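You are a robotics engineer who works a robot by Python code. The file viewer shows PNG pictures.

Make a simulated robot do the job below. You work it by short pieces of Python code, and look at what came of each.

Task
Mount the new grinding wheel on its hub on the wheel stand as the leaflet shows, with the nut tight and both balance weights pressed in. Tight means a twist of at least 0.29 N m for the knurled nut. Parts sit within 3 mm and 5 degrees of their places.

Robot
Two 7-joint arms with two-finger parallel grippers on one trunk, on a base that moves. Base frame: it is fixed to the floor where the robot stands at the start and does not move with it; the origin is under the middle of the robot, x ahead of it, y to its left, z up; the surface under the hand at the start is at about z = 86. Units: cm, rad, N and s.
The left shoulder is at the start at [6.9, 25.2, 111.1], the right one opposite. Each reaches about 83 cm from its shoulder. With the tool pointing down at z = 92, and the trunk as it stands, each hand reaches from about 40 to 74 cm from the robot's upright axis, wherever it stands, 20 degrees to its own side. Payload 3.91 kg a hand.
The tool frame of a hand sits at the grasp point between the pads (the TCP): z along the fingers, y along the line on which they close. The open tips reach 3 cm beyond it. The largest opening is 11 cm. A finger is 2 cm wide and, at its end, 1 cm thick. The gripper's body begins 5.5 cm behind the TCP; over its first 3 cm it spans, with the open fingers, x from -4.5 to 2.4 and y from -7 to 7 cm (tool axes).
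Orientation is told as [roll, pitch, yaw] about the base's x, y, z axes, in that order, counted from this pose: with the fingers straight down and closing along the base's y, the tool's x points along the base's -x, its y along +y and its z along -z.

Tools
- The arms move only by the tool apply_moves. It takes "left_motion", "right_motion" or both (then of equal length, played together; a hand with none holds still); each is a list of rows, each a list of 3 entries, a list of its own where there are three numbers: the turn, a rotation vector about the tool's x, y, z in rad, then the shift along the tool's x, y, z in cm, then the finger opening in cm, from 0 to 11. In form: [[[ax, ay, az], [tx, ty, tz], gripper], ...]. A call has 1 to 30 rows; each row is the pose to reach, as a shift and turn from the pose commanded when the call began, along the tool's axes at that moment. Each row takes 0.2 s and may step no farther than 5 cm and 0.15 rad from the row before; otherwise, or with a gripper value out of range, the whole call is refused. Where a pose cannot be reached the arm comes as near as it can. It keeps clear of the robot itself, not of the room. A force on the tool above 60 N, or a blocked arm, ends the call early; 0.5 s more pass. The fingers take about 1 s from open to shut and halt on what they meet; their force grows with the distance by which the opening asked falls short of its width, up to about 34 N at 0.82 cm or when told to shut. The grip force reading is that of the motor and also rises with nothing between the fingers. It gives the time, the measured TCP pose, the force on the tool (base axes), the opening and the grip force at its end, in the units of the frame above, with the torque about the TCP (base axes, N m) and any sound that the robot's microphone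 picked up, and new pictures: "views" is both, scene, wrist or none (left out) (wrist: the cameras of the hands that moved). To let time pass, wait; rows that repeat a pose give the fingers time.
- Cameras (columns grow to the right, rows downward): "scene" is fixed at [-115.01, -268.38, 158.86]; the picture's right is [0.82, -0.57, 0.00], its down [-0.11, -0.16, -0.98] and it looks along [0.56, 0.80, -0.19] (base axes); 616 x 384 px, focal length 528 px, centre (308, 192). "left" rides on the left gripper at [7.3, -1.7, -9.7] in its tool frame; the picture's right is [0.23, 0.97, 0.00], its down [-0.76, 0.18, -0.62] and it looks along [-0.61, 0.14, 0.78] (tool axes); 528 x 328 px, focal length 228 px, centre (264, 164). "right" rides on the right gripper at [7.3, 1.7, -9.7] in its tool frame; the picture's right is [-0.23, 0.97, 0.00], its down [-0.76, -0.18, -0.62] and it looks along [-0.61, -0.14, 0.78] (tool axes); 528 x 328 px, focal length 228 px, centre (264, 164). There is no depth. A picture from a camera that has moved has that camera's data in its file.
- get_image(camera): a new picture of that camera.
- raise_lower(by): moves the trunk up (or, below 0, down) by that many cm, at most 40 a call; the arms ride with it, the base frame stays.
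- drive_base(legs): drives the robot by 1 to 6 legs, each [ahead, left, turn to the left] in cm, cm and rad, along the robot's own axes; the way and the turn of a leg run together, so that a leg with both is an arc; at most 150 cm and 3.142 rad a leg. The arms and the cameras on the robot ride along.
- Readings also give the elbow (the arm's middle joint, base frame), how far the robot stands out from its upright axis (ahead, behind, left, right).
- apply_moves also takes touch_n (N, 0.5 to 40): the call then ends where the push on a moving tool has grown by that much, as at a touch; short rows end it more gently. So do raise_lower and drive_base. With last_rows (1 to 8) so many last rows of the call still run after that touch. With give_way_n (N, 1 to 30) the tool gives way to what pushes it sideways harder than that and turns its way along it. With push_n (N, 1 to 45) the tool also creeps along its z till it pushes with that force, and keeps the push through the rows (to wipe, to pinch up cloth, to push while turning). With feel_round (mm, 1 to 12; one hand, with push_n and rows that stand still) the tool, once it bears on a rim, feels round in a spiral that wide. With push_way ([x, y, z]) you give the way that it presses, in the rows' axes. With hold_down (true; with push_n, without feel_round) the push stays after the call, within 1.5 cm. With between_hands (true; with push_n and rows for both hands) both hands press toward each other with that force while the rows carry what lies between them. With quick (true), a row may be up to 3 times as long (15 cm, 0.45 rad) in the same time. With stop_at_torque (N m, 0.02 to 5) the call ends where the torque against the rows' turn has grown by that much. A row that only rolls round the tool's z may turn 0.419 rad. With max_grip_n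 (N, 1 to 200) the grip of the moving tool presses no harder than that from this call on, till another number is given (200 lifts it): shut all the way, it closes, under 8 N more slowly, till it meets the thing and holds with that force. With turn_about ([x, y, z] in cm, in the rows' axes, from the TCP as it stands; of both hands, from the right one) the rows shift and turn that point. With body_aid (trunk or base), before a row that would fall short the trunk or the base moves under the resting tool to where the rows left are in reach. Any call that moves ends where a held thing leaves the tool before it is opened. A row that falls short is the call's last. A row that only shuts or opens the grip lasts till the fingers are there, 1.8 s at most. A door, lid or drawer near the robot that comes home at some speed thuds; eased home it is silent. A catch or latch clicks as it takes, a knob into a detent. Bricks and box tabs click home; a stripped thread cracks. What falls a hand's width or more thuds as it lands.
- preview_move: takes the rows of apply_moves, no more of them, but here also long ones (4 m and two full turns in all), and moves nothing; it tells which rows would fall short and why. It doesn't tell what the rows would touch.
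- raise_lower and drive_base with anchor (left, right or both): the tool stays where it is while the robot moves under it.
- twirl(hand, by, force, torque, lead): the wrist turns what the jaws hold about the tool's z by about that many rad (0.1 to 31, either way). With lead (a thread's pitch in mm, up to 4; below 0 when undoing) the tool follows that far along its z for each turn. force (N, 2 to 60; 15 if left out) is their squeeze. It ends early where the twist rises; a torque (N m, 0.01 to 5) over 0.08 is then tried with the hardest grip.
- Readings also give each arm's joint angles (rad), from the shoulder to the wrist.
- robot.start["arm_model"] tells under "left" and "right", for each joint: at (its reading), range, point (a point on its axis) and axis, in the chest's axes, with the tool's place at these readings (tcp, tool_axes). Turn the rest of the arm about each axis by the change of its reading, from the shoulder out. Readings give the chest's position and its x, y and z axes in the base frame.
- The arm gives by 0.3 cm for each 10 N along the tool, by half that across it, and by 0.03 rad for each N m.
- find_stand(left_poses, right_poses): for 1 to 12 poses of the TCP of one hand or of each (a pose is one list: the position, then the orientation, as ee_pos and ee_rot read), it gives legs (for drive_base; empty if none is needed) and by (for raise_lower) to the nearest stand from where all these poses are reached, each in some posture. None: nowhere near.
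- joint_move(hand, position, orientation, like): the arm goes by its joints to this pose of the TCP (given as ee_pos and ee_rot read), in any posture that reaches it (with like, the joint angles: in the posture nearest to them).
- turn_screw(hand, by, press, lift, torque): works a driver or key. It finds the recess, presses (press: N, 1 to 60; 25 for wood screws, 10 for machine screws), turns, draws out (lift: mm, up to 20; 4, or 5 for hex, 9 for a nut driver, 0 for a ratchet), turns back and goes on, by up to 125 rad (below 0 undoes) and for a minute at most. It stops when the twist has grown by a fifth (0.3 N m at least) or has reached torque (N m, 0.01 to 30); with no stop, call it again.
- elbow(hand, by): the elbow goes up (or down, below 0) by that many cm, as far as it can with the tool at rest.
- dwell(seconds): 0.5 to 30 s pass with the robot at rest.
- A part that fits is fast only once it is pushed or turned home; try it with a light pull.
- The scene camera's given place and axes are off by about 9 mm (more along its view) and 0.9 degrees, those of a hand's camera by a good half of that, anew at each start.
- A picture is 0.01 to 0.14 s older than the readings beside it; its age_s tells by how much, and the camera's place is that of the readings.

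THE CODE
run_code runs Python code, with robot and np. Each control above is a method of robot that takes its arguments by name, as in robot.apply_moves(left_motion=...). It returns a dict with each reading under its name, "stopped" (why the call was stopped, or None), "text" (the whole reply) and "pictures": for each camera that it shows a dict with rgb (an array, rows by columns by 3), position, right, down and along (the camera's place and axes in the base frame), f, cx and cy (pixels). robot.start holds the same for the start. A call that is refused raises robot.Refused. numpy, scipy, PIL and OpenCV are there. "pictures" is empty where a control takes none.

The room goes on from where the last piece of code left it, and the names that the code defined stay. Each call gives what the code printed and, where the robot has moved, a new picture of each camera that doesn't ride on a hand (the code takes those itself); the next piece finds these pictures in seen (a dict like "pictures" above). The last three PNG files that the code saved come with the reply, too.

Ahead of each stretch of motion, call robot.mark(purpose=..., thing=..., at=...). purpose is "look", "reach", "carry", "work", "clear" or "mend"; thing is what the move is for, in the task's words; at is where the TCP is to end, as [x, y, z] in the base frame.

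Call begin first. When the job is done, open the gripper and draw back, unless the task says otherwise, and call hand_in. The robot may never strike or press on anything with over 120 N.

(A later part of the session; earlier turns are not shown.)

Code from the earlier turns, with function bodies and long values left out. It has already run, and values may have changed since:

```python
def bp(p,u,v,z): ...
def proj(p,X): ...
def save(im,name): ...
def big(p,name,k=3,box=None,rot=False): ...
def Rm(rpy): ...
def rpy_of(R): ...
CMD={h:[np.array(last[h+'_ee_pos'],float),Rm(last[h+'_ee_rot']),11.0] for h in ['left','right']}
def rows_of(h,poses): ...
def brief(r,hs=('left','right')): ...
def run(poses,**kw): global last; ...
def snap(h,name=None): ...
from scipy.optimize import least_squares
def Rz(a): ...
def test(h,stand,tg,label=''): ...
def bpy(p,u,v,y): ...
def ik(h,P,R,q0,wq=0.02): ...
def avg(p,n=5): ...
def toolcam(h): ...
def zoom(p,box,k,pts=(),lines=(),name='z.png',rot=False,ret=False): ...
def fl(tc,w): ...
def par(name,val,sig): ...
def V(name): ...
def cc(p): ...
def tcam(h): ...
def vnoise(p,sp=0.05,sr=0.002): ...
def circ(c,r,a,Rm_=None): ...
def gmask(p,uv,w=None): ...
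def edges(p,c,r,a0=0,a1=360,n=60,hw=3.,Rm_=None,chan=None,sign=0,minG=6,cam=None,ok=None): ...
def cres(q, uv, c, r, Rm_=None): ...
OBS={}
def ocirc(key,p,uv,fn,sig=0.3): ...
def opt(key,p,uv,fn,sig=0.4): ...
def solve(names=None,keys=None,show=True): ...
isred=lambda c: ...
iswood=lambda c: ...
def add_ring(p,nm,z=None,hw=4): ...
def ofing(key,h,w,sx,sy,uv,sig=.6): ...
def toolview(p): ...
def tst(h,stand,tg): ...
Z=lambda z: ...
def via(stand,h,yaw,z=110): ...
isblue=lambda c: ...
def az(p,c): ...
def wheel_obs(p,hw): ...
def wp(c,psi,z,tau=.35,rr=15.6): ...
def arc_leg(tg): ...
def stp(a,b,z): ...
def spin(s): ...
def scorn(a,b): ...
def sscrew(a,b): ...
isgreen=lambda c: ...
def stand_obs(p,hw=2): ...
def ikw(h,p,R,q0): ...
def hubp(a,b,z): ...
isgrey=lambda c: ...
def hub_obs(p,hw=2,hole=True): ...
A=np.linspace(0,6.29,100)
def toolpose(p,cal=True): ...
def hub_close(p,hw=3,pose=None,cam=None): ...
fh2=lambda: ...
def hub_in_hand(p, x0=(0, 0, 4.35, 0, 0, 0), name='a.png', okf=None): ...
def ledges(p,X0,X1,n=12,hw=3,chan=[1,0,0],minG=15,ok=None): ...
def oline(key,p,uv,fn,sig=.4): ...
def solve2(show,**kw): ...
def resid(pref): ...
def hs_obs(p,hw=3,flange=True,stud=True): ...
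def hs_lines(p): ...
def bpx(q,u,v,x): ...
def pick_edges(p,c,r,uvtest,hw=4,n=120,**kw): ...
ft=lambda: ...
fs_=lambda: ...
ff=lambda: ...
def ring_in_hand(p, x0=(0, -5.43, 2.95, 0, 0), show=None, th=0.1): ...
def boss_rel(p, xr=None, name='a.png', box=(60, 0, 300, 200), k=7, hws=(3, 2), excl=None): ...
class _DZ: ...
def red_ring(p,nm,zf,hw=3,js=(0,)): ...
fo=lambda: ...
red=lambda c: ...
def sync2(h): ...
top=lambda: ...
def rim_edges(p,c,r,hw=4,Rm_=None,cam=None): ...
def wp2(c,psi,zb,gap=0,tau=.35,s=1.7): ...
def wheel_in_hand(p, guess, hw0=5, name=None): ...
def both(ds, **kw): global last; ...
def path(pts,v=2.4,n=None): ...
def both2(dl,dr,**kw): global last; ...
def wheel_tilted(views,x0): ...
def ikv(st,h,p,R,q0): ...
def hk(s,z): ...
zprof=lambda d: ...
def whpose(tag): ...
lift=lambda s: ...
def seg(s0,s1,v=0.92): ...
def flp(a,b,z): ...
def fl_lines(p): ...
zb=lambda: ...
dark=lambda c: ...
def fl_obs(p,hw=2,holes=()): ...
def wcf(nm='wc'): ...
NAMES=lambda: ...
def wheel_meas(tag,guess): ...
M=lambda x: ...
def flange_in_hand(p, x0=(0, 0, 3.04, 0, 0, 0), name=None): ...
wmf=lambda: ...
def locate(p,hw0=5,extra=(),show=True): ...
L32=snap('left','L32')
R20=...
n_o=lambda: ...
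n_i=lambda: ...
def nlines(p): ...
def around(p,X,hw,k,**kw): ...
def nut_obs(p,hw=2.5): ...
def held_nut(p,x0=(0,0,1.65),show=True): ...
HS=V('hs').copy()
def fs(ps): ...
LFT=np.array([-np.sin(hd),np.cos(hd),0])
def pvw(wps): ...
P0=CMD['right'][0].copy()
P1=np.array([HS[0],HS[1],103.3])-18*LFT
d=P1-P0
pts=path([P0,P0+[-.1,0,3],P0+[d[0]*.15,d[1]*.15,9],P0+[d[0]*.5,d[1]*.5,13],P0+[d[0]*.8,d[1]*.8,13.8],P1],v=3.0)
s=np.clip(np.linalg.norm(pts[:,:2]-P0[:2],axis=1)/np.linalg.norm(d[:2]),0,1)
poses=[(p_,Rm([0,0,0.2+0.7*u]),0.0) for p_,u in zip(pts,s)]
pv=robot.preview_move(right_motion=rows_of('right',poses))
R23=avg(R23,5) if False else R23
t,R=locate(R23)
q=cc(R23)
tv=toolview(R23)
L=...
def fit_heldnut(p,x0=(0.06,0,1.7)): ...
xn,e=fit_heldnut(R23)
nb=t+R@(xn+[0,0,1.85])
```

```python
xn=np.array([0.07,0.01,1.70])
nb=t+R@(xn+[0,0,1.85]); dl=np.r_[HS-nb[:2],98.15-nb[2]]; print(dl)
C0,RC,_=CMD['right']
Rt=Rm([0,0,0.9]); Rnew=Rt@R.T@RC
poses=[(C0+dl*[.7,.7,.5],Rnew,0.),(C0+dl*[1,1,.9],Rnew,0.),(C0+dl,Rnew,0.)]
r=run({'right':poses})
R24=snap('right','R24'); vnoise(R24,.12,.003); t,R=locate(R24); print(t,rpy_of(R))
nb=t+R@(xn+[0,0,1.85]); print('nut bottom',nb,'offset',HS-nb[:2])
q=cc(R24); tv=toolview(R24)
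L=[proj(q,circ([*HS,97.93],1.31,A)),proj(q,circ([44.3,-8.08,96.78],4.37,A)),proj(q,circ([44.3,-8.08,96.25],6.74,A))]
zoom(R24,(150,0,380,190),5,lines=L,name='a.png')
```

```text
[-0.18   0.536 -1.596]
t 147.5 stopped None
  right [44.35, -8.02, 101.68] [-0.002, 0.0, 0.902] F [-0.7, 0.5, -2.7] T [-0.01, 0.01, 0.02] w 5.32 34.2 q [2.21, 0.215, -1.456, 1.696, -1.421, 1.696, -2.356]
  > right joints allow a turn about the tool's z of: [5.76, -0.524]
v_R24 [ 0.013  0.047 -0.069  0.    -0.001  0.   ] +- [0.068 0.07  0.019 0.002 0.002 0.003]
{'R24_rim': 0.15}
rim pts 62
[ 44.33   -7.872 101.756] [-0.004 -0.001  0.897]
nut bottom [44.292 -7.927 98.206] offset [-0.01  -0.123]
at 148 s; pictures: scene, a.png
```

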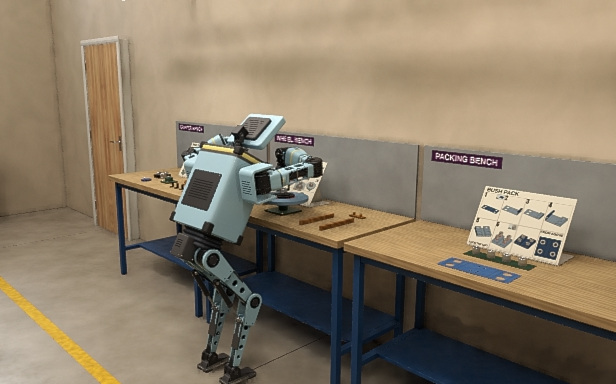

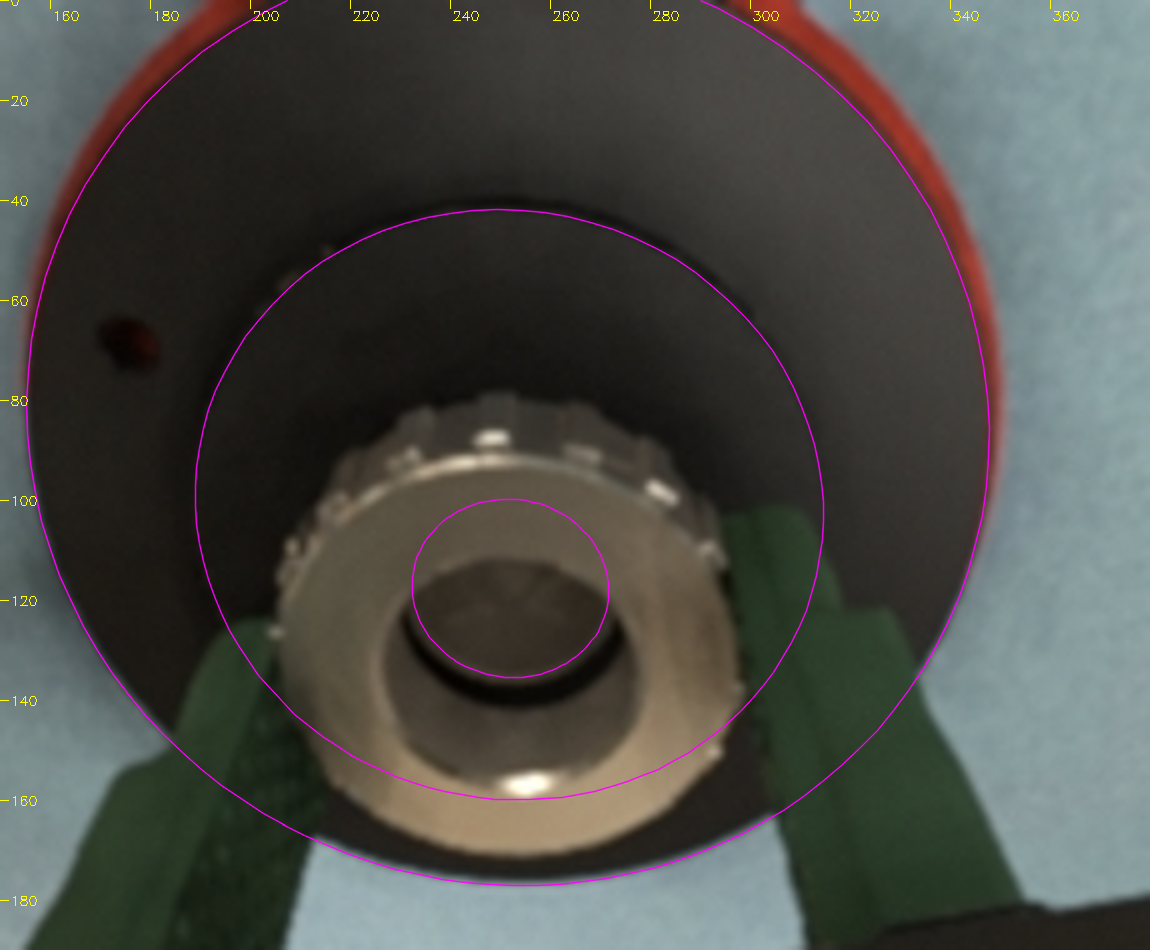

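```python
C0,RC,_=CMD['right']
poses=[(C0+[0,-.09,-dz],RC,0.) for dz in (.15,.3,.45,.6,.75,.9,1.05)]
r=run({'right':poses},touch_n=4)
print(r['text'][:900])
R25=snap('right','R25'); vnoise(R25,.12,.003); t,R=locate(R25); print(t,rpy_of(R))
nb=t+R@(xn+[0,0,1.85]); print('nut bottom',nb,'offset',HS-nb[:2])
zoom(R25,(150,0,380,190),5,name='a.png')
```

```text
t 149.1 stopped stopped in row 6 (right hand): the force on the tool changed by as much as was asked; the commanded pose now lies on the row's line, as far along as the tool got
  right [44.34, -7.87, 101.07] [-0.004, -0.002, 0.902] F [1.9, 2.2, -2.6] T [0.04, -0.02, -0.04] w 5.32 33.9 q [2.199, 0.22, -1.463, 1.709, -1.433, 1.688, -2.351]
  > right joints allow a turn about the tool's z of: [5.76, -0.524]
  > stopped in row 6 (right hand): the force on the tool changed by as much as was asked; the commanded pose now lies on the row's line, as far along as the tool got
t: 149.1
left_ee_pos: [34.98, 34.61, 108.02]
left_ee_rot: [0.0, 0.0, 1.75]
left_wrist_force: [0.9, -0.6, 0.6]
left_wrist_torque: [-0.01, -0.01, 0.0]
left_grip_width: 11.0
left_grip_force: 0.1
left_joint angles: [2.323, 1.302, -1.395, 1.813, -1.395, 1.96, -1.03]
left_elbow: [7.36, 41.53, 115.06]
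right_ee_pos: [44.34, -7.87, 101.07]
right_ee_rot: [-0.004, -0.002, 0.902]
right_wrist_force: [1.9, 2.2, -2.6]
right_wrist_torque: [0.04, -0.02, -0.04]
right_grip_width: 5.32
right_grip_force: 33.9
right_joint angles: [2.199, 0.22, -1.463, 1.709, -1.433, 1.688, -2.351]
right_elbow: [44.88, -38.7, 116.18]
right joints allow a turn about the tool's z of: [5.76, -0.524]
trunk travel left (down, up): [-37.9, 13.5]
robot x, y, heading: [0.47, -17.18, 0.192]
stands out: [50.6, 29.8, 63.3, 35.2]
chest position: [5.47, -15.96, 112.44]
chest axes: [[0.862, 0.165, -0.4793], [-0.1881, 0.9821, -0.0003], [0.47
v_R25 [-0.027  0.147 -0.058  0.001 -0.001  0.001] +- [0.067 0.069 0.019 0.002 0.002 0.003]
{'R25_rim': 0.13}
rim pts 56
[ 44.36   -7.97  101.101] [-0.003 -0.003  0.899]
nut bottom [44.325 -8.018 97.55 ] offset [-0.043 -0.032]
at 149 s; pictures: scene, a.png
```

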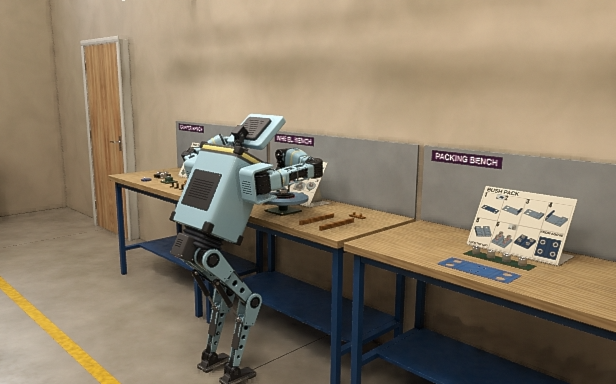

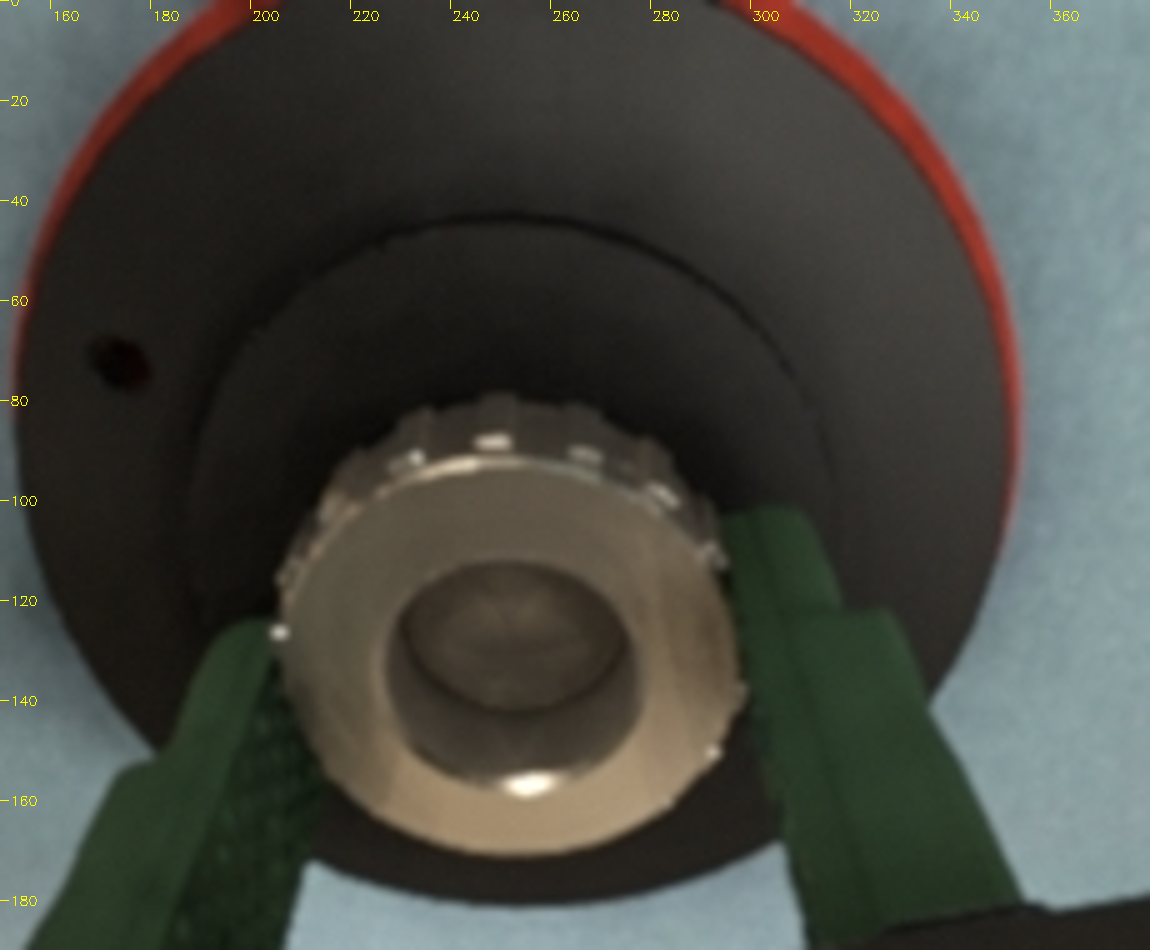

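```python
robot.mark(purpose='work',thing='knurled nut',at=[HS[0],HS[1],100.3])
ang=np.cumsum([.15,.3]+[.4]*11+[.3,.15]); print(ang[-1])
rows=[[[0,0,float(a)],[0,0,0],0.] for a in ang]
r=robot.apply_moves(right_motion=rows,push_n=5,stop_at_torque=0.3); last=r; brief(r,['right']); sync2('right')
print([l for l in r['text'].split('\n') if not l.startswith(('left_','right_','chest','stands','trunk'))])
R26=snap('right','R26'); vnoise(R26,.12,.003); t,R=locate(R26); print(t,rpy_of(R))
xn2,e=fit_heldnut(R26)
nb=t+R@(xn+[0,0,1.85]); print('nut bottom',nb,'offset',HS-nb[:2])
zoom(R26,(150,0,380,190),5,name='a.png')
```

```text
5.300000000000001
t 153.3 stopped None
  right [44.12, -8.1, 100.86] [-0.001, -0.007, 1.889] F [-3.4, 1.8, 2.7] T [0.19, -0.28, 0.02] w 5.32 34.1 q [2.412, 0.22, -1.714, 1.712, -1.248, 1.457, 2.894]
  > right joints allow a turn about the tool's z of: [0.349, -5.934]
['t: 153.3', "right joints allow a turn about the tool's z of: [0.349, -5.934]", 'robot x, y, heading: [0.46, -17.18, 0.192]']
v_R26 [ 0.004  0.01   0.069  0.    -0.    -0.   ] +- [0.065 0.073 0.021 0.002 0.002 0.003]
{'R26_rim': 0.28}
rim pts 39
[ 44.265  -7.941 100.939] [-0.002 -0.004  1.888]
[0.019 0.019 1.746] 24 6 0 0.247446898920002
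nut bottom [44.28  -7.996 97.389] offset [ 0.002 -0.054]
at 153 s; pictures: scene, a.png
```

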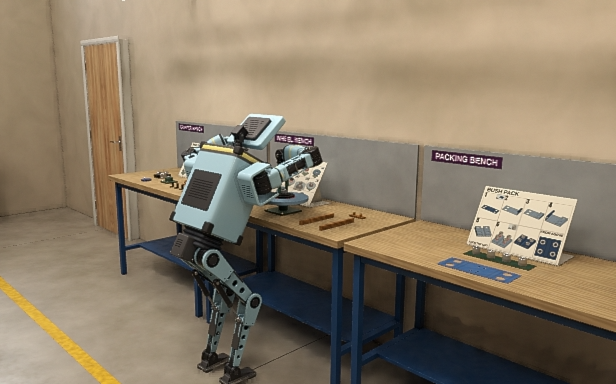

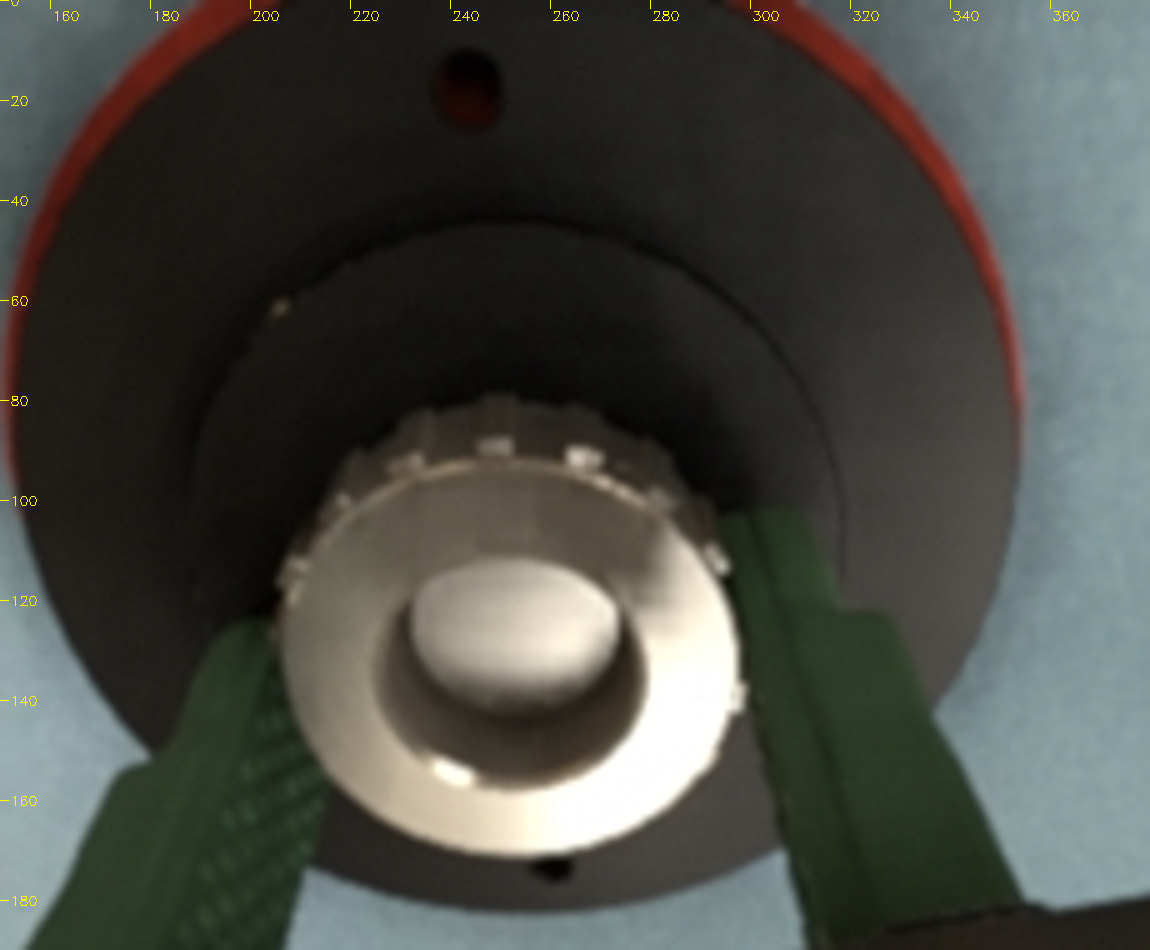

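```python
r=robot.twirl(hand='right',by=25,force=15,torque=0.42,lead=2); last=r
print('\n'.join([l for l in r['text'].split('\n') if not l.startswith(('left_','chest','stands','trunk'))]))
sync2('right'); CMD['right'][2]=r['right_grip_width']
R27=snap('right','R27'); vnoise(R27,.12,.003); t,R=locate(R27); print(t,rpy_of(R))
zoom(R27,(150,0,380,190),5,name='a.png')
```

```text
t: 219.3
right_ee_pos: [44.13, -8.05, 100.46]
right_ee_rot: [-0.004, 0.008, 1.842]
right_wrist_force: [-0.4, 0.0, -0.5]
right_mean force: [0.0, -0.17, -0.13]
right_wrist_torque: [0.0, -0.01, -0.02]
right_grip_width: 6.88
right_grip_force: 0.1
right_joint angles: [2.063, 0.199, -1.335, 1.714, -1.548, 1.812, 3.005]
right_elbow: [45.38, -37.81, 112.19]
robot x, y, heading: [0.47, -17.18, 0.192]
fingers rolled: 19.024
strokes: 7
v_R27 [ 0.051  0.061  0.121  0.002 -0.002 -0.   ] +- [0.064 0.072 0.02  0.002 0.002 0.003]
{'R27_rim': 0.25}
rim pts 37
[ 44.241  -8.019 100.42 ] [-0.007  0.01   1.841]
at 219 s; pictures: scene, a.png
```

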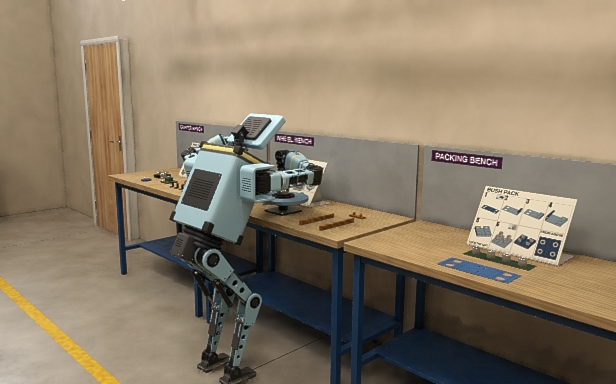

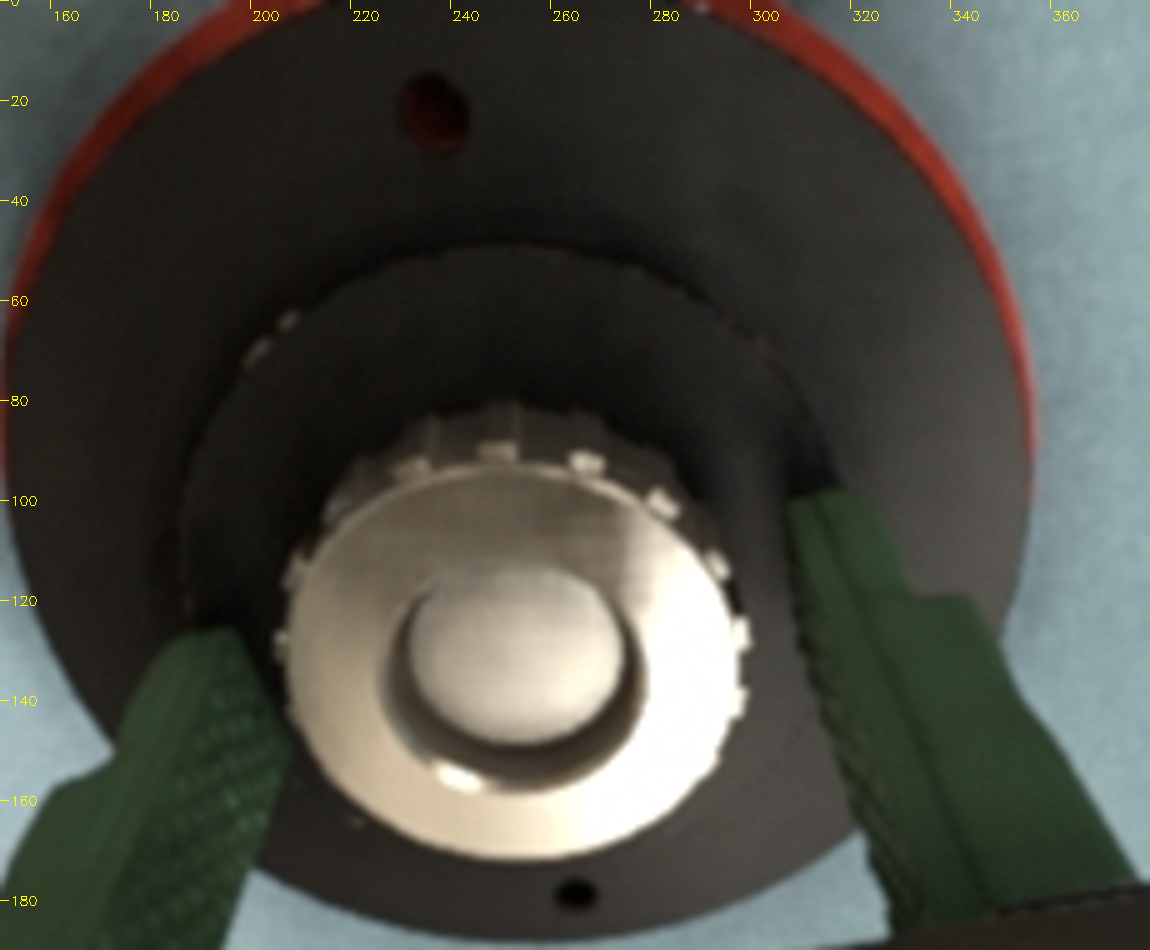

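```python
print({k:v for k,v in r.items() if k not in('text','pictures') and not k.startswith('left')})
print(r['text'][:400])
xn3,e=fit_heldnut(R27,(0,0,1.78)); print('nut top',t+R@xn3)
zoom(R27,(190,60,320,180),8,pts=e,name='b.png')
```

```text
{'stopped': None, 't': 219.3, 'right_ee_pos': [44.13, -8.05, 100.46], 'right_ee_rot': [-0.004, 0.008, 1.842], 'right_wrist_force': [-0.4, 0.0, -0.5], 'right_mean force': [0.0, -0.17, -0.13], 'right_wrist_torque': [0.0, -0.01, -0.02], 'right_grip_width': 6.88, 'right_grip_force': 0.1, 'right_joint angles': [2.063, 0.199, -1.335, 1.714, -1.548, 1.812, 3.005], 'right_elbow': [45.38, -37.81, 112.19], 'trunk travel left (down, up)': [-37.9, 13.5], 'robot x, y, heading': [0.47, -17.18, 0.192], 'stands out': [50.6, 29.8, 63.2, 34.9], 'chest position': [5.38, -15.99, 112.71], 'chest axes': [[0.8633, 0.1653, -0.4769], [-0.1881, 0.9821, 0.0], [0.4684, 0.0897, 0.879]], 'fingers rolled': 19.024, 'strokes': 7}
t: 219.3
left_ee_pos: [34.91, 34.68, 108.0]
left_ee_rot: [0.0, 0.0, 1.75]
left_wrist_force: [-0.2, 0.7, -0.8]
left_mean force: [0.08, 0.08, 0.07]
left_wrist_torque: [-0.02, 0.01, 0.01]
left_grip_width: 11.0
left_grip_force: 0.0
left_joint angles: [2.32, 1.304, -1.398, 1.813, -1.396, 1.957, -1.03]
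left_elbow: [7.33, 41.84, 115.12]
right_ee_pos: [44.13, -8.05, 100.46]
right_ee_rot: [-0.004, 0.008, 1
[-0.013  0.048  1.703] 24 8 0 0.26840709310337746
nut top [44.207 -8.033 98.717]
at 219 s; pictures: b.png
```

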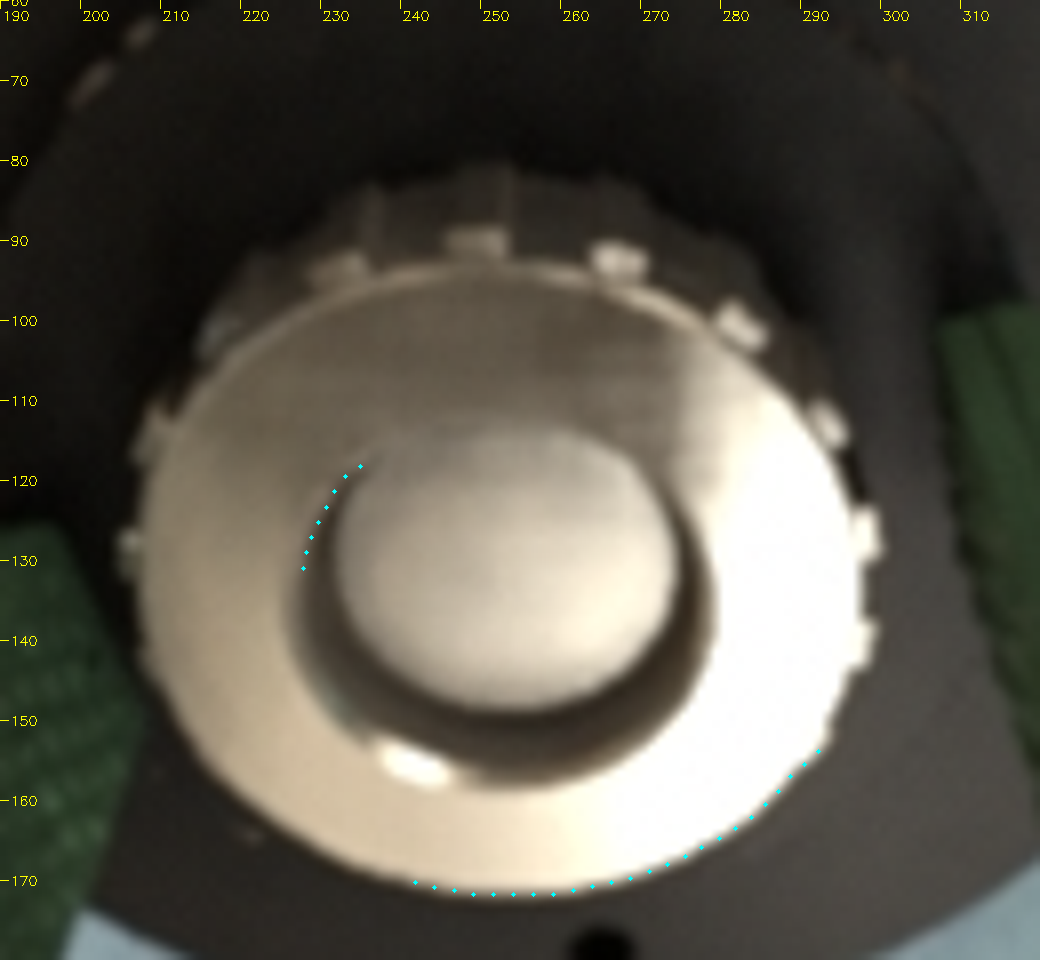

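```python
r=robot.twirl(hand='right',by=9,force=15,torque=0.42,lead=2); last=r
print('\n'.join([l for l in r['text'].split('\n') if not l.startswith(('left_','chest','stands','trunk'))])); print('stopped:',r['stopped'])
sync2('right'); CMD['right'][2]=r['right_grip_width']
R28=snap('right','R28'); vnoise(R28,.12,.003); t,R=locate(R28); print(t,rpy_of(R))
xn3,e=fit_heldnut(R28,(0,0,1.75)); print('nut top',t+R@xn3)
zoom(R28,(150,0,380,190),5,name='a.png')
```

```text
t: 256.4
right_ee_pos: [44.21, -8.06, 100.34]
right_ee_rot: [-0.001, 0.0, -1.097]
right_wrist_force: [0.5, 0.2, -0.4]
right_mean force: [0.11, 0.14, -0.07]
right_wrist_torque: [-0.03, -0.01, -0.03]
right_grip_width: 6.83
right_grip_force: 0.1
right_joint angles: [2.035, 0.197, -1.307, 1.716, -1.566, 1.831, -0.34]
right_elbow: [45.31, -37.8, 111.65]
robot x, y, heading: [0.47, -17.18, 0.192]
fingers rolled: 2.845
strokes: 5
stopped: the twist at the wrist rose to the torque asked for
stopped: the twist at the wrist rose to the torque asked for
v_R28 [0.056 0.046 0.174 0.001 0.    0.   ] +- [0.064 0.072 0.02  0.002 0.002 0.003]
{'R28_rim': 0.25}
rim pts 62
[ 44.27   -8.011 100.333] [-0.001  0.003 -1.1  ]
[-0.143  0.015  1.748] 24 24 7 0.45017250633001754
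nut top [44.345 -8.127 98.584]
at 256 s; pictures: scene, a.png
```

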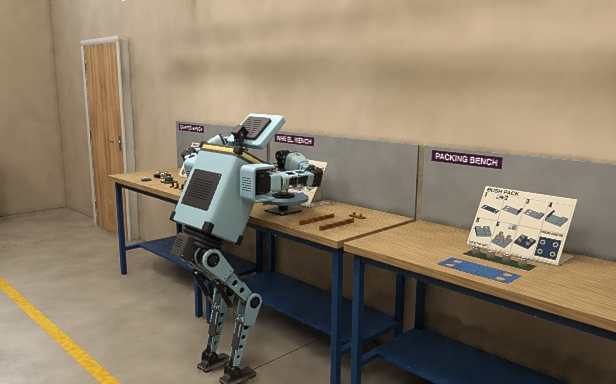

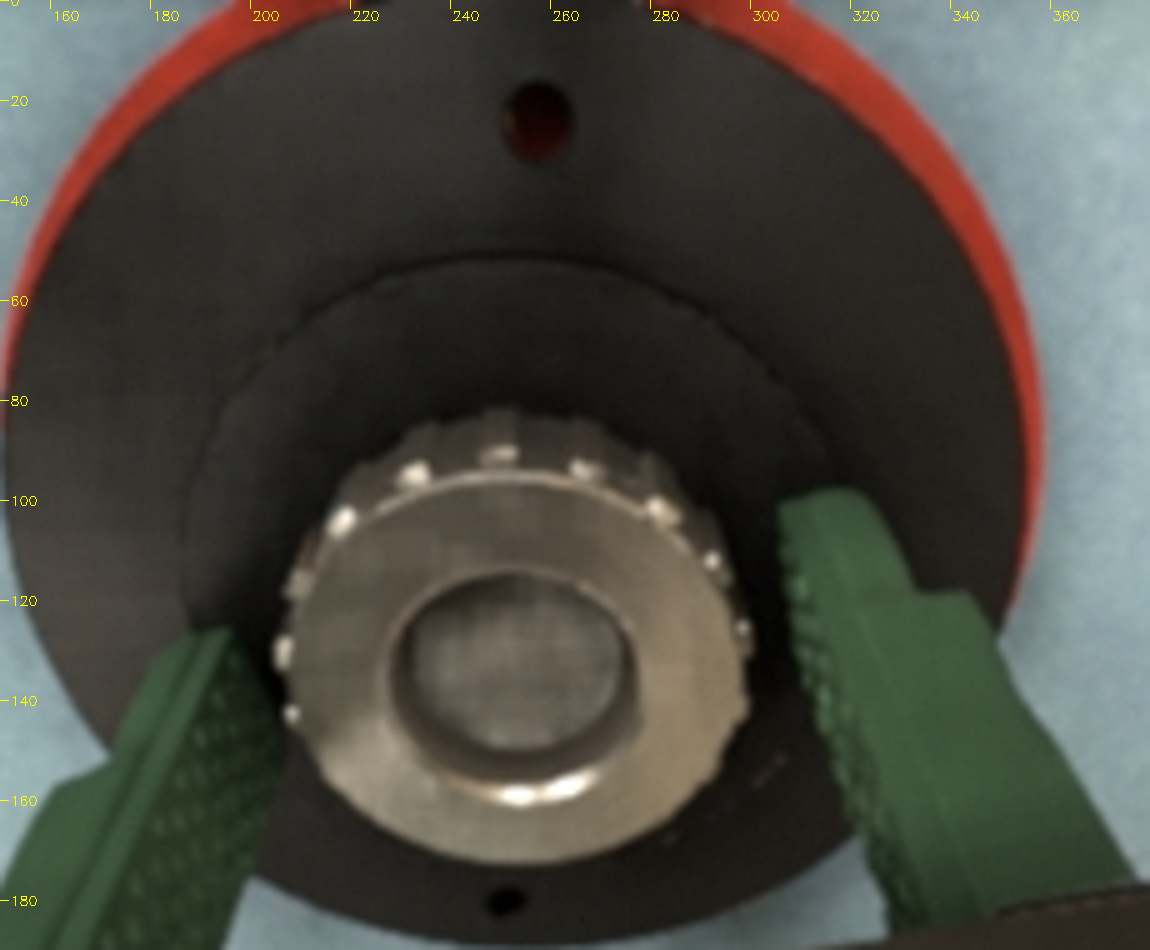

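```python
def hole_fit(p,c0,z=96.25,r0=.39,show=False):
    q=cc(p); c=np.array(c0,float); rr=r0
    for hw in (5,3,2):
        e=edges(p,[*c,z],rr,n=32,hw=hw,chan=[0,1,1],sign=1,minG=2.5)
        if len(e)<8: return None,None,e
        sol=least_squares(lambda x: np.r_[cres(q,e,[x[0],x[1],z],x[2]),(x[2]-r0)/.05*.3],[*c,rr],loss='soft_l1',f_scale=.3); c=sol.x[:2]; rr=sol.x[2]
    return c,rr,e
ims=[]
for p,uvs in ((L32,None),(R26,[(243.5,18)]),(R27,[(236.5,22.5),(265,178.7)]),(R28,[(257.7,24.3),(251,180)])):
    q=cc(p)
    c0s=[(43.30,-2.55),(45.27,-13.55)] if uvs is None else [bp(q,u,v,96.25)[:2] for u,v in uvs]
    for c0 in c0s:
        c,rr,e=hole_fit(p,c0)
        dd=c-HS
        print(p['name'],c.round(3),round(rr,3),len(e),'rad',np.linalg.norm(dd).round(3),'az',(np.arctan2(dd[1],dd[0])%np.pi).round(4))
        u=proj(q,np.array([[*c,96.25]]))[0]; x0,y0=int(u[0])-14,int(u[1])-14
        pp=dict(p); pp['rgb']=np.clip(p['rgb'].astype(float)*3,0,255).astype(np.uint8)
        ims.append(zoom(pp,(x0,y0,x0+28,y0+28),8,pts=e,ret=True))
save(np.hstack(ims),'a.png')
```

```text
L32 [43.318 -2.51 ] 0.383 32 rad 5.623 az 1.7432
L32 [ 45.307 -13.533] 0.412 32 rad 5.578 az 1.7556
R26 [ 45.159 -13.589] 0.394 32 rad 5.608 az 1.7278
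R27 [ 45.264 -13.62 ] 0.353 32 rad 5.656 az 1.7452
R27 [43.329 -2.873] 0.572 21 rad 5.264 az 1.7529
R28 [43.301 -2.569] 0.384 30 rad 5.568 az 1.748
R28 [ 45.174 -13.261] 0.526 24 rad 5.286 az 1.7403
at 256 s; pictures: a.png
```

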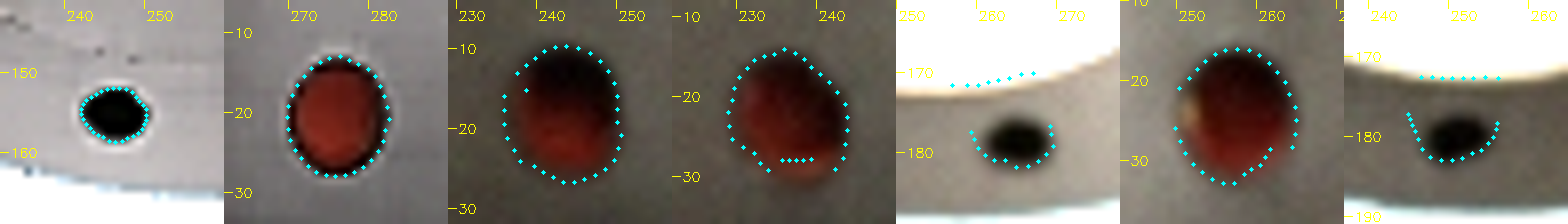

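```python
H1=np.array([43.31,-2.55]); H2=np.array([45.28,-13.56])
RW=Rm([0,0,-1.39])
W1=V('w1').copy()
robot.mark(purpose='reach',thing='first balance weight',at=[W1[0],W1[1],90.3])
P0=CMD['right'][0].copy(); P1=np.array([*W1,93.6]); d=P1-P0
pts=path([P0,P0+[.05,-.05,2.2],P0+[d[0]*.1,d[1]*.1,4.2],P0+[d[0]*.4,d[1]*.4,4.0],P0+[d[0]*.8,d[1]*.8,-.5],P1+[-.6,.7,2.2],P1],v=3.3)
s=np.clip(np.linalg.norm(pts[:,:2]-P0[:2],axis=1)/np.linalg.norm(d[:2]),0,1)
y0=rpy_of(CMD['right'][1])[2]
poses=[(p_,Rm([0,0,y0+(-1.39-y0)*u]),float(6.83+(3.6-6.83)*np.clip((u-.15)/.6,0,1))) for p_,u in zip(pts,s)]
print(np.round(pts,1))
pv=robot.preview_move(right_motion=rows_of('right',poses)); print(len(poses),pv['text'][:300])
if 'every row' in pv['text']:
    r=run({'right':poses})
    R29=snap('right','R29'); vnoise(R29,.08,.0025)
    q=cc(R29); L=nlines(R29)[3:]
    zoom(R29,(190,50,330,190),7,lines=L,name='a.png'); zoom(R29,(190,50,330,190),7,name='b.png')
```

```text
[[ 44.2  -8.1 101.5]
 [ 44.6  -8.4 103.1]
 [ 46.8 -10.9 104.4]
 [ 48.8 -13.2 104.4]
 [ 50.8 -15.6 104.4]
 [ 53.  -18.  104.3]
 [ 55.1 -20.3 104.3]
 [ 57.1 -22.7 104.1]
 [ 59.1 -25.  103.5]
 [ 61.2 -27.3 102.7]
 [ 63.2 -29.6 101.7]
 [ 65.2 -31.8 100.7]
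 [ 67.1 -34.   99.6]
 [ 69.2 -36.3  98.4]
 [ 71.1 -38.5  96.9]
 [ 72.  -39.5  95.6]
 [ 72.3 -39.9  94.2]
 [ 72.4 -40.   93.6]]
18 every row is in reach
t 260.5 stopped None
  right [72.41, -40.12, 93.8] [0.002, -0.003, -1.387] F [0.1, 0.1, -0.4] T [-0.01, 0.01, 0.01] w 3.65 0.0 q [2.049, 0.6, -1.491, 0.874, -1.63, 1.616, -1.292]
  > right joints allow a turn about the tool's z of: [4.189, -1.571]
at 260 s; pictures: scene, a.png, b.png
```

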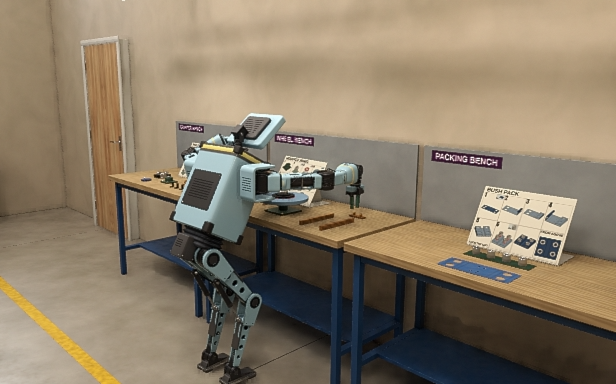

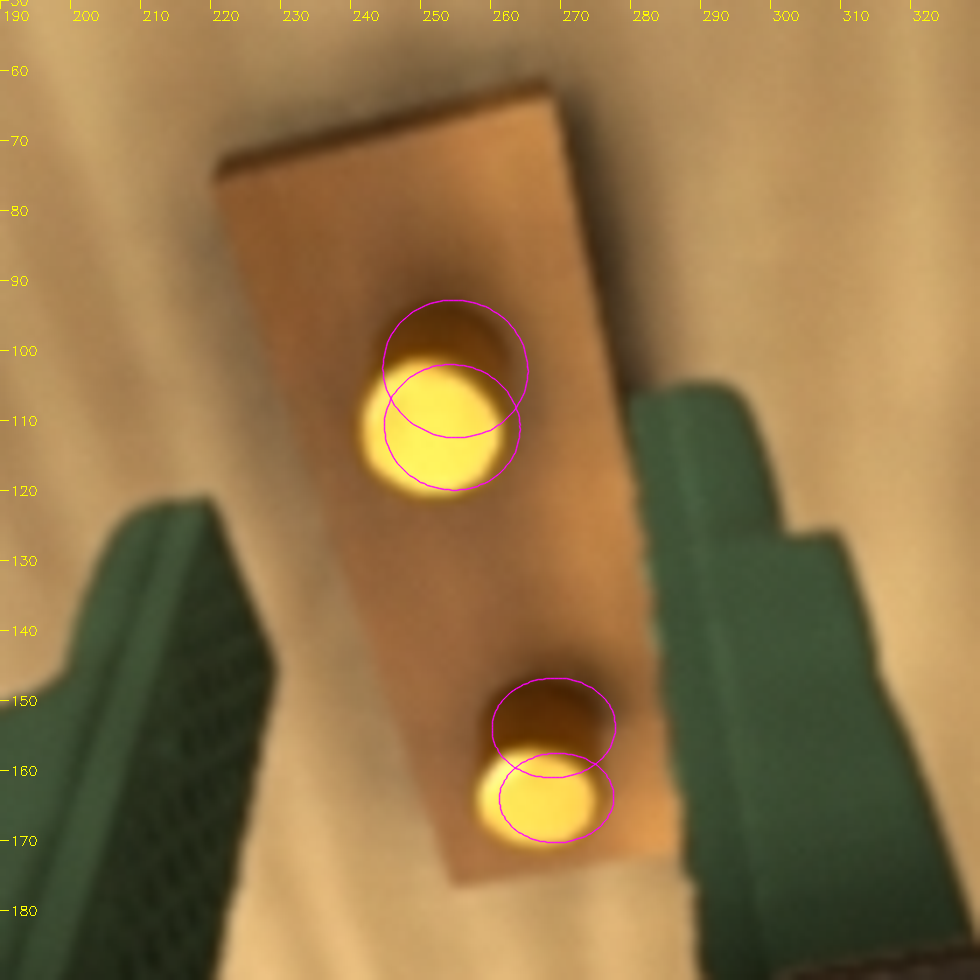

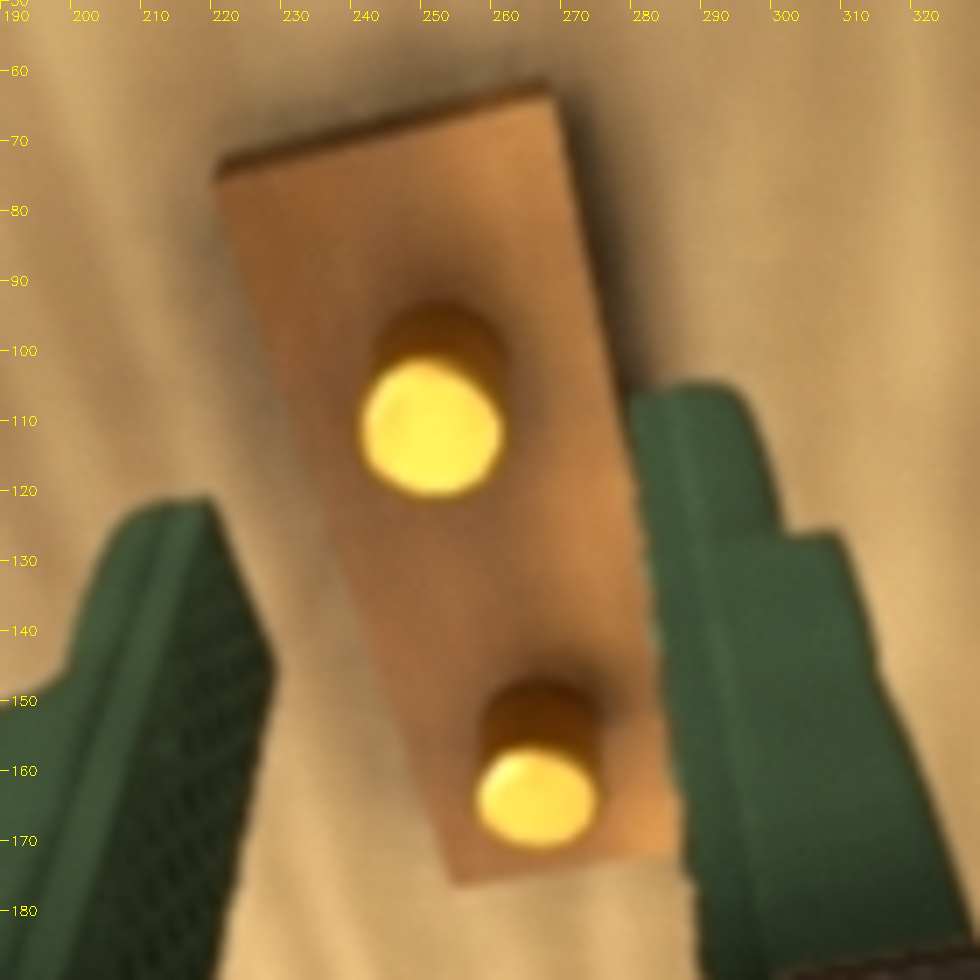

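```python
def wtop(w): return lambda: ([*V(w),V('wd')[1]],V('wd')[0])
V('w1')[:]=bp(cc(R29),251.7,111,88.4)[:2]; V('w2')[:]=bp(cc(R29),266.6,164,88.4)[:2]
print(V('w1'),V('w2'))
E={}
for w in ('w1','w2'):
    e=edges(R29,*wtop(w)(),n=32,hw=2.5,chan=[0,1,0],sign=-1,minG=15); E[w]=e; ocirc('R29_'+w,R29,e,wtop(w),.25)
x0,y0=80,100
zoom(R20,(95,105,225,165),9,lines=nlines(R20)[3:],name='a.png')
zoom(R20,(95,105,225,165),9,name='b.png')
```

```text
[ 72.248 -40.022] [ 73.108 -44.978]
at 260 s; pictures: a.png, b.png
```

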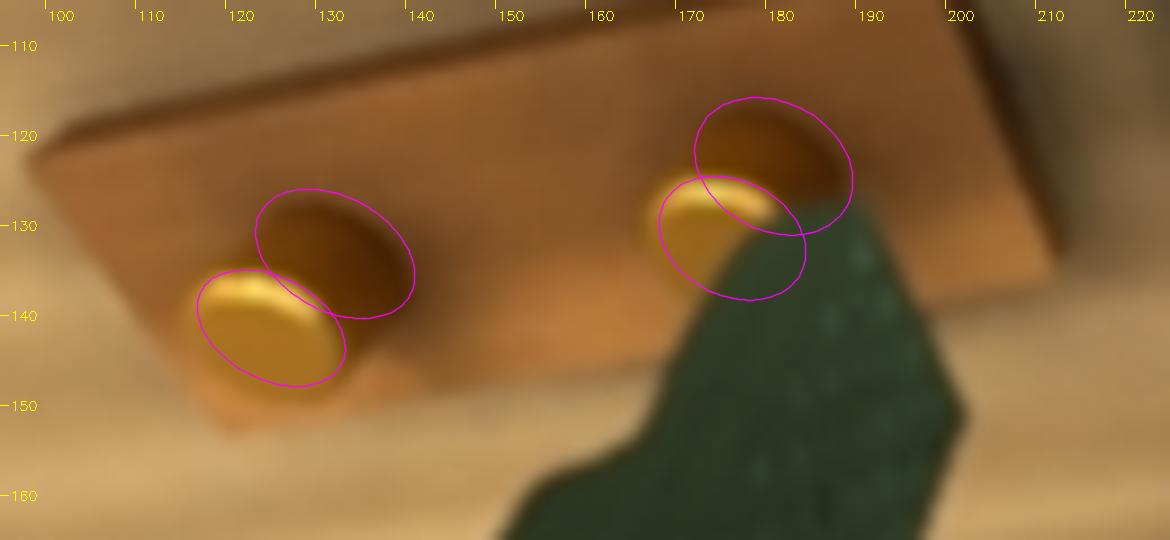

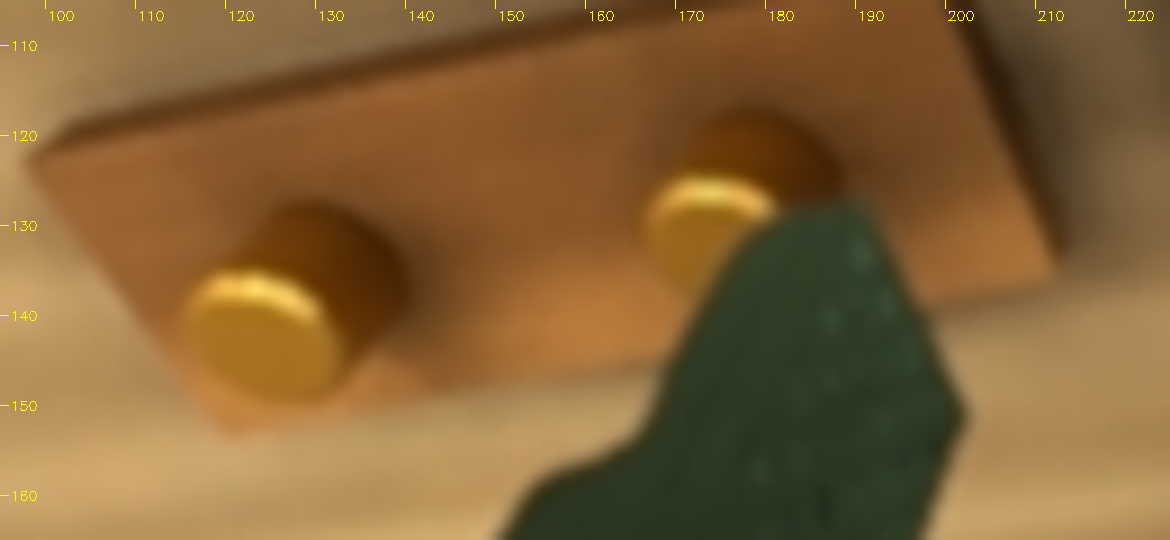

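```python
par('hc',np.r_[bp(cc(R29),254.3,176.8,86.95)[:2],bp(cc(R29),269,63.7,86.95)[:2]],np.ones(4))
def pt(key,p,fn,uv,sig=.4): OBS[key]=(lambda: proj(cc(p),np.array([fn()]))[0]-np.array(uv),sig)
pt('R20_w2',R20,lambda:[*V('w2'),V('wd')[1]],(124.5,142.4)); pt('R20_w1',R20,lambda:[*V('w1'),V('wd')[1]],(175.3,131.8),.7)
pt('R20_h1',R20,lambda:[*V('hc')[:2],V('wd')[2]],(97.5,122.7),.6); pt('R29_h1',R29,lambda:[*V('hc')[:2],V('wd')[2]],(254.3,176.8),.6)
pt('R20_h2',R20,lambda:[*V('hc')[2:],V('wd')[2]],(212.5,135.5),.6); pt('R29_h2',R29,lambda:[*V('hc')[2:],V('wd')[2]],(269,63.7),.6)
# foot of the holder's near end on the bench
OBS['R29_foot']=(lambda: np.array([proj(cc(R29),np.array([[*V('hc')[2:],85.95]]))[0][1]-61.2]),.6)
solve(names=['w1','w2','wd','hc','v_R29'],keys=['R29_w1','R29_w2','R20_w1','R20_w2','R20_h1','R20_h2','R29_h1','R29_h2','R29_foot'])
t,R=toolpose(R29); print(t,rpy_of(R),CMD['right'][0])
print('w1 in tool',R.T@(np.r_[V('w1'),V('wd')[1]]-t))
zoom(R29,(190,50,330,190),7,lines=nlines(R29)[3:],pts=np.vstack([E['w1'],E['w2']]),name='a.png')
```

```text
w1 [ 72.284 -40.108] +- [0.059 0.058]
w2 [ 73.169 -45.048] +- [0.067 0.089]
wd [ 0.707 88.423 86.861  0.8  ] +- [0.007 0.115 0.122 0.1  ]
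hc [ 71.88  -47.813  73.696 -37.337] +- [0.071 0.11  0.074 0.044]
v_R29 [ 0.053 -0.035  0.026  0.     0.     0.001] +- [0.064 0.053 0.065 0.002 0.002 0.002]
{'R29_w1': 0.33, 'R29_w2': 0.3, 'R20_w1': 0.22, 'R20_w2': 0.1, 'R20_h1': 0.18, 'R20_h2': 0.03, 'R29_h1': 0.16, 'R29_h2': 0.34, 'R29_foot': 0.53}
[ 72.48  -40.05   93.738] [ 0.    -0.002 -1.389] [ 72.45 -40.05  93.6 ]
w1 in tool [-0.013 -0.205  5.316]
at 260 s; pictures: a.png
```

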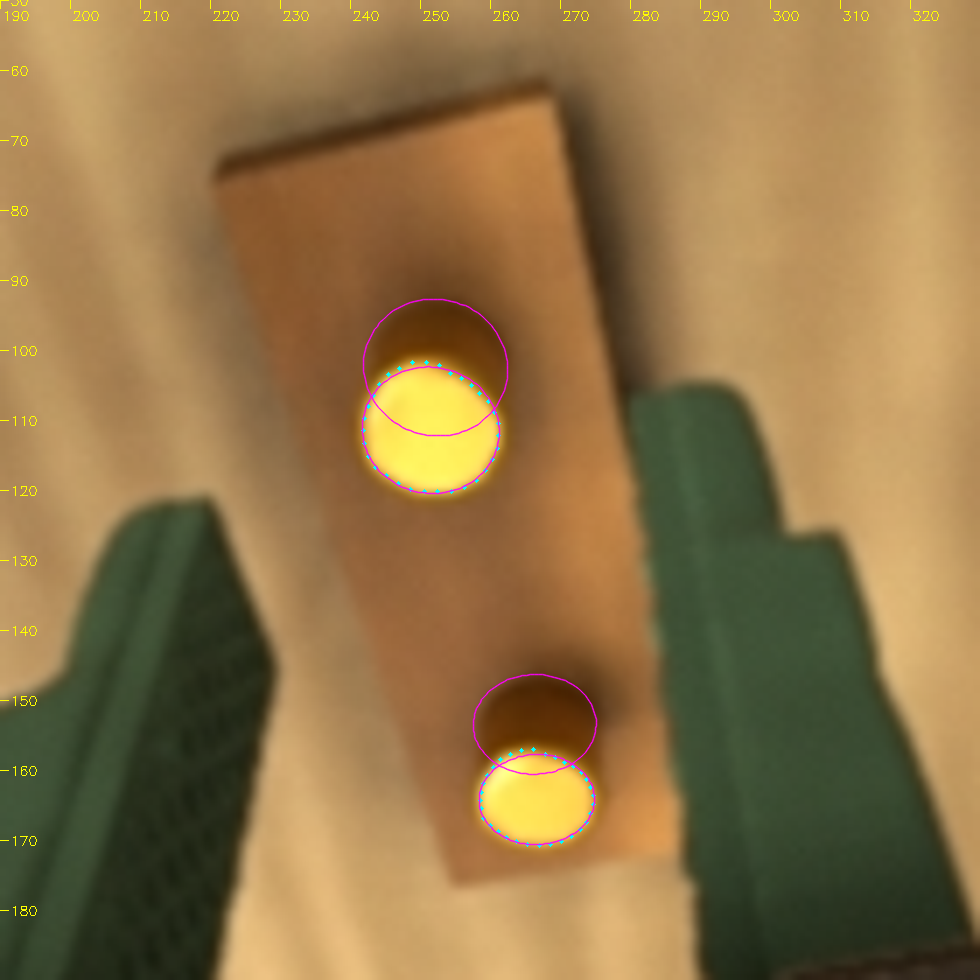

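```python
V('wd')[3]=.75
C0,RC,_=CMD['right']
dl=np.r_[V('w1'),90.28]-t
poses=[(C0+dl*[.6,.6,.3],RC,3.3),(C0+dl*[1,1,.7],RC,2.9),(C0+dl*[1,1,.93],RC,2.6),(C0+dl,RC,2.6)]
r=run({'right':poses})
def wloc(p,ws=('w1','w2'),hw=3):
    vnoise(p,.08,.0025)
    for h_ in (hw,2):
        for w in ws:
            e=edges(p,*wtop(w)(),n=32,hw=h_,chan=[0,1,0],sign=-1,minG=15,ok=lambda a,b:a[0]>170); E[w]=e; ocirc(p['name']+'_'+w,p,e,wtop(w),.25)
        solve(names=['v_'+p['name']],keys=[k for k in OBS if k.startswith(p['name']+'_')],show=h_==2)
    return toolpose(p)
R30=snap('right','R30'); t,R=wloc(R30); print(t,rpy_of(R)); print('w1 in tool',R.T@(np.r_[V('w1'),V('wd')[1]]-t))
zoom(R30,(190,70,330,210),7,lines=nlines(R30)[3:],pts=np.vstack([E['w1'],E['w2']]),name='a.png')
```

```text
t 261.6 stopped None
  right [72.2, -40.13, 90.11] [0.0, -0.003, -1.389] F [0.0, 0.3, 0.3] T [0.0, -0.01, 0.0] w 2.65 0.1 q [1.993, 0.607, -1.496, 0.888, -1.642, 1.557, -1.285]
  > right joints allow a turn about the tool's z of: [4.189, -1.571]
v_R30 [ 0.128  0.104  0.134 -0.001 -0.001  0.006] +- [0.031 0.026 0.044 0.002 0.002 0.002]
{'R30_w1': 0.5, 'R30_w2': 1.02}
[ 72.305 -39.936  90.427] [ 0.    -0.001 -1.386]
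w1 in tool [-0.164 -0.053  2.005]
at 262 s; pictures: scene, a.png
```

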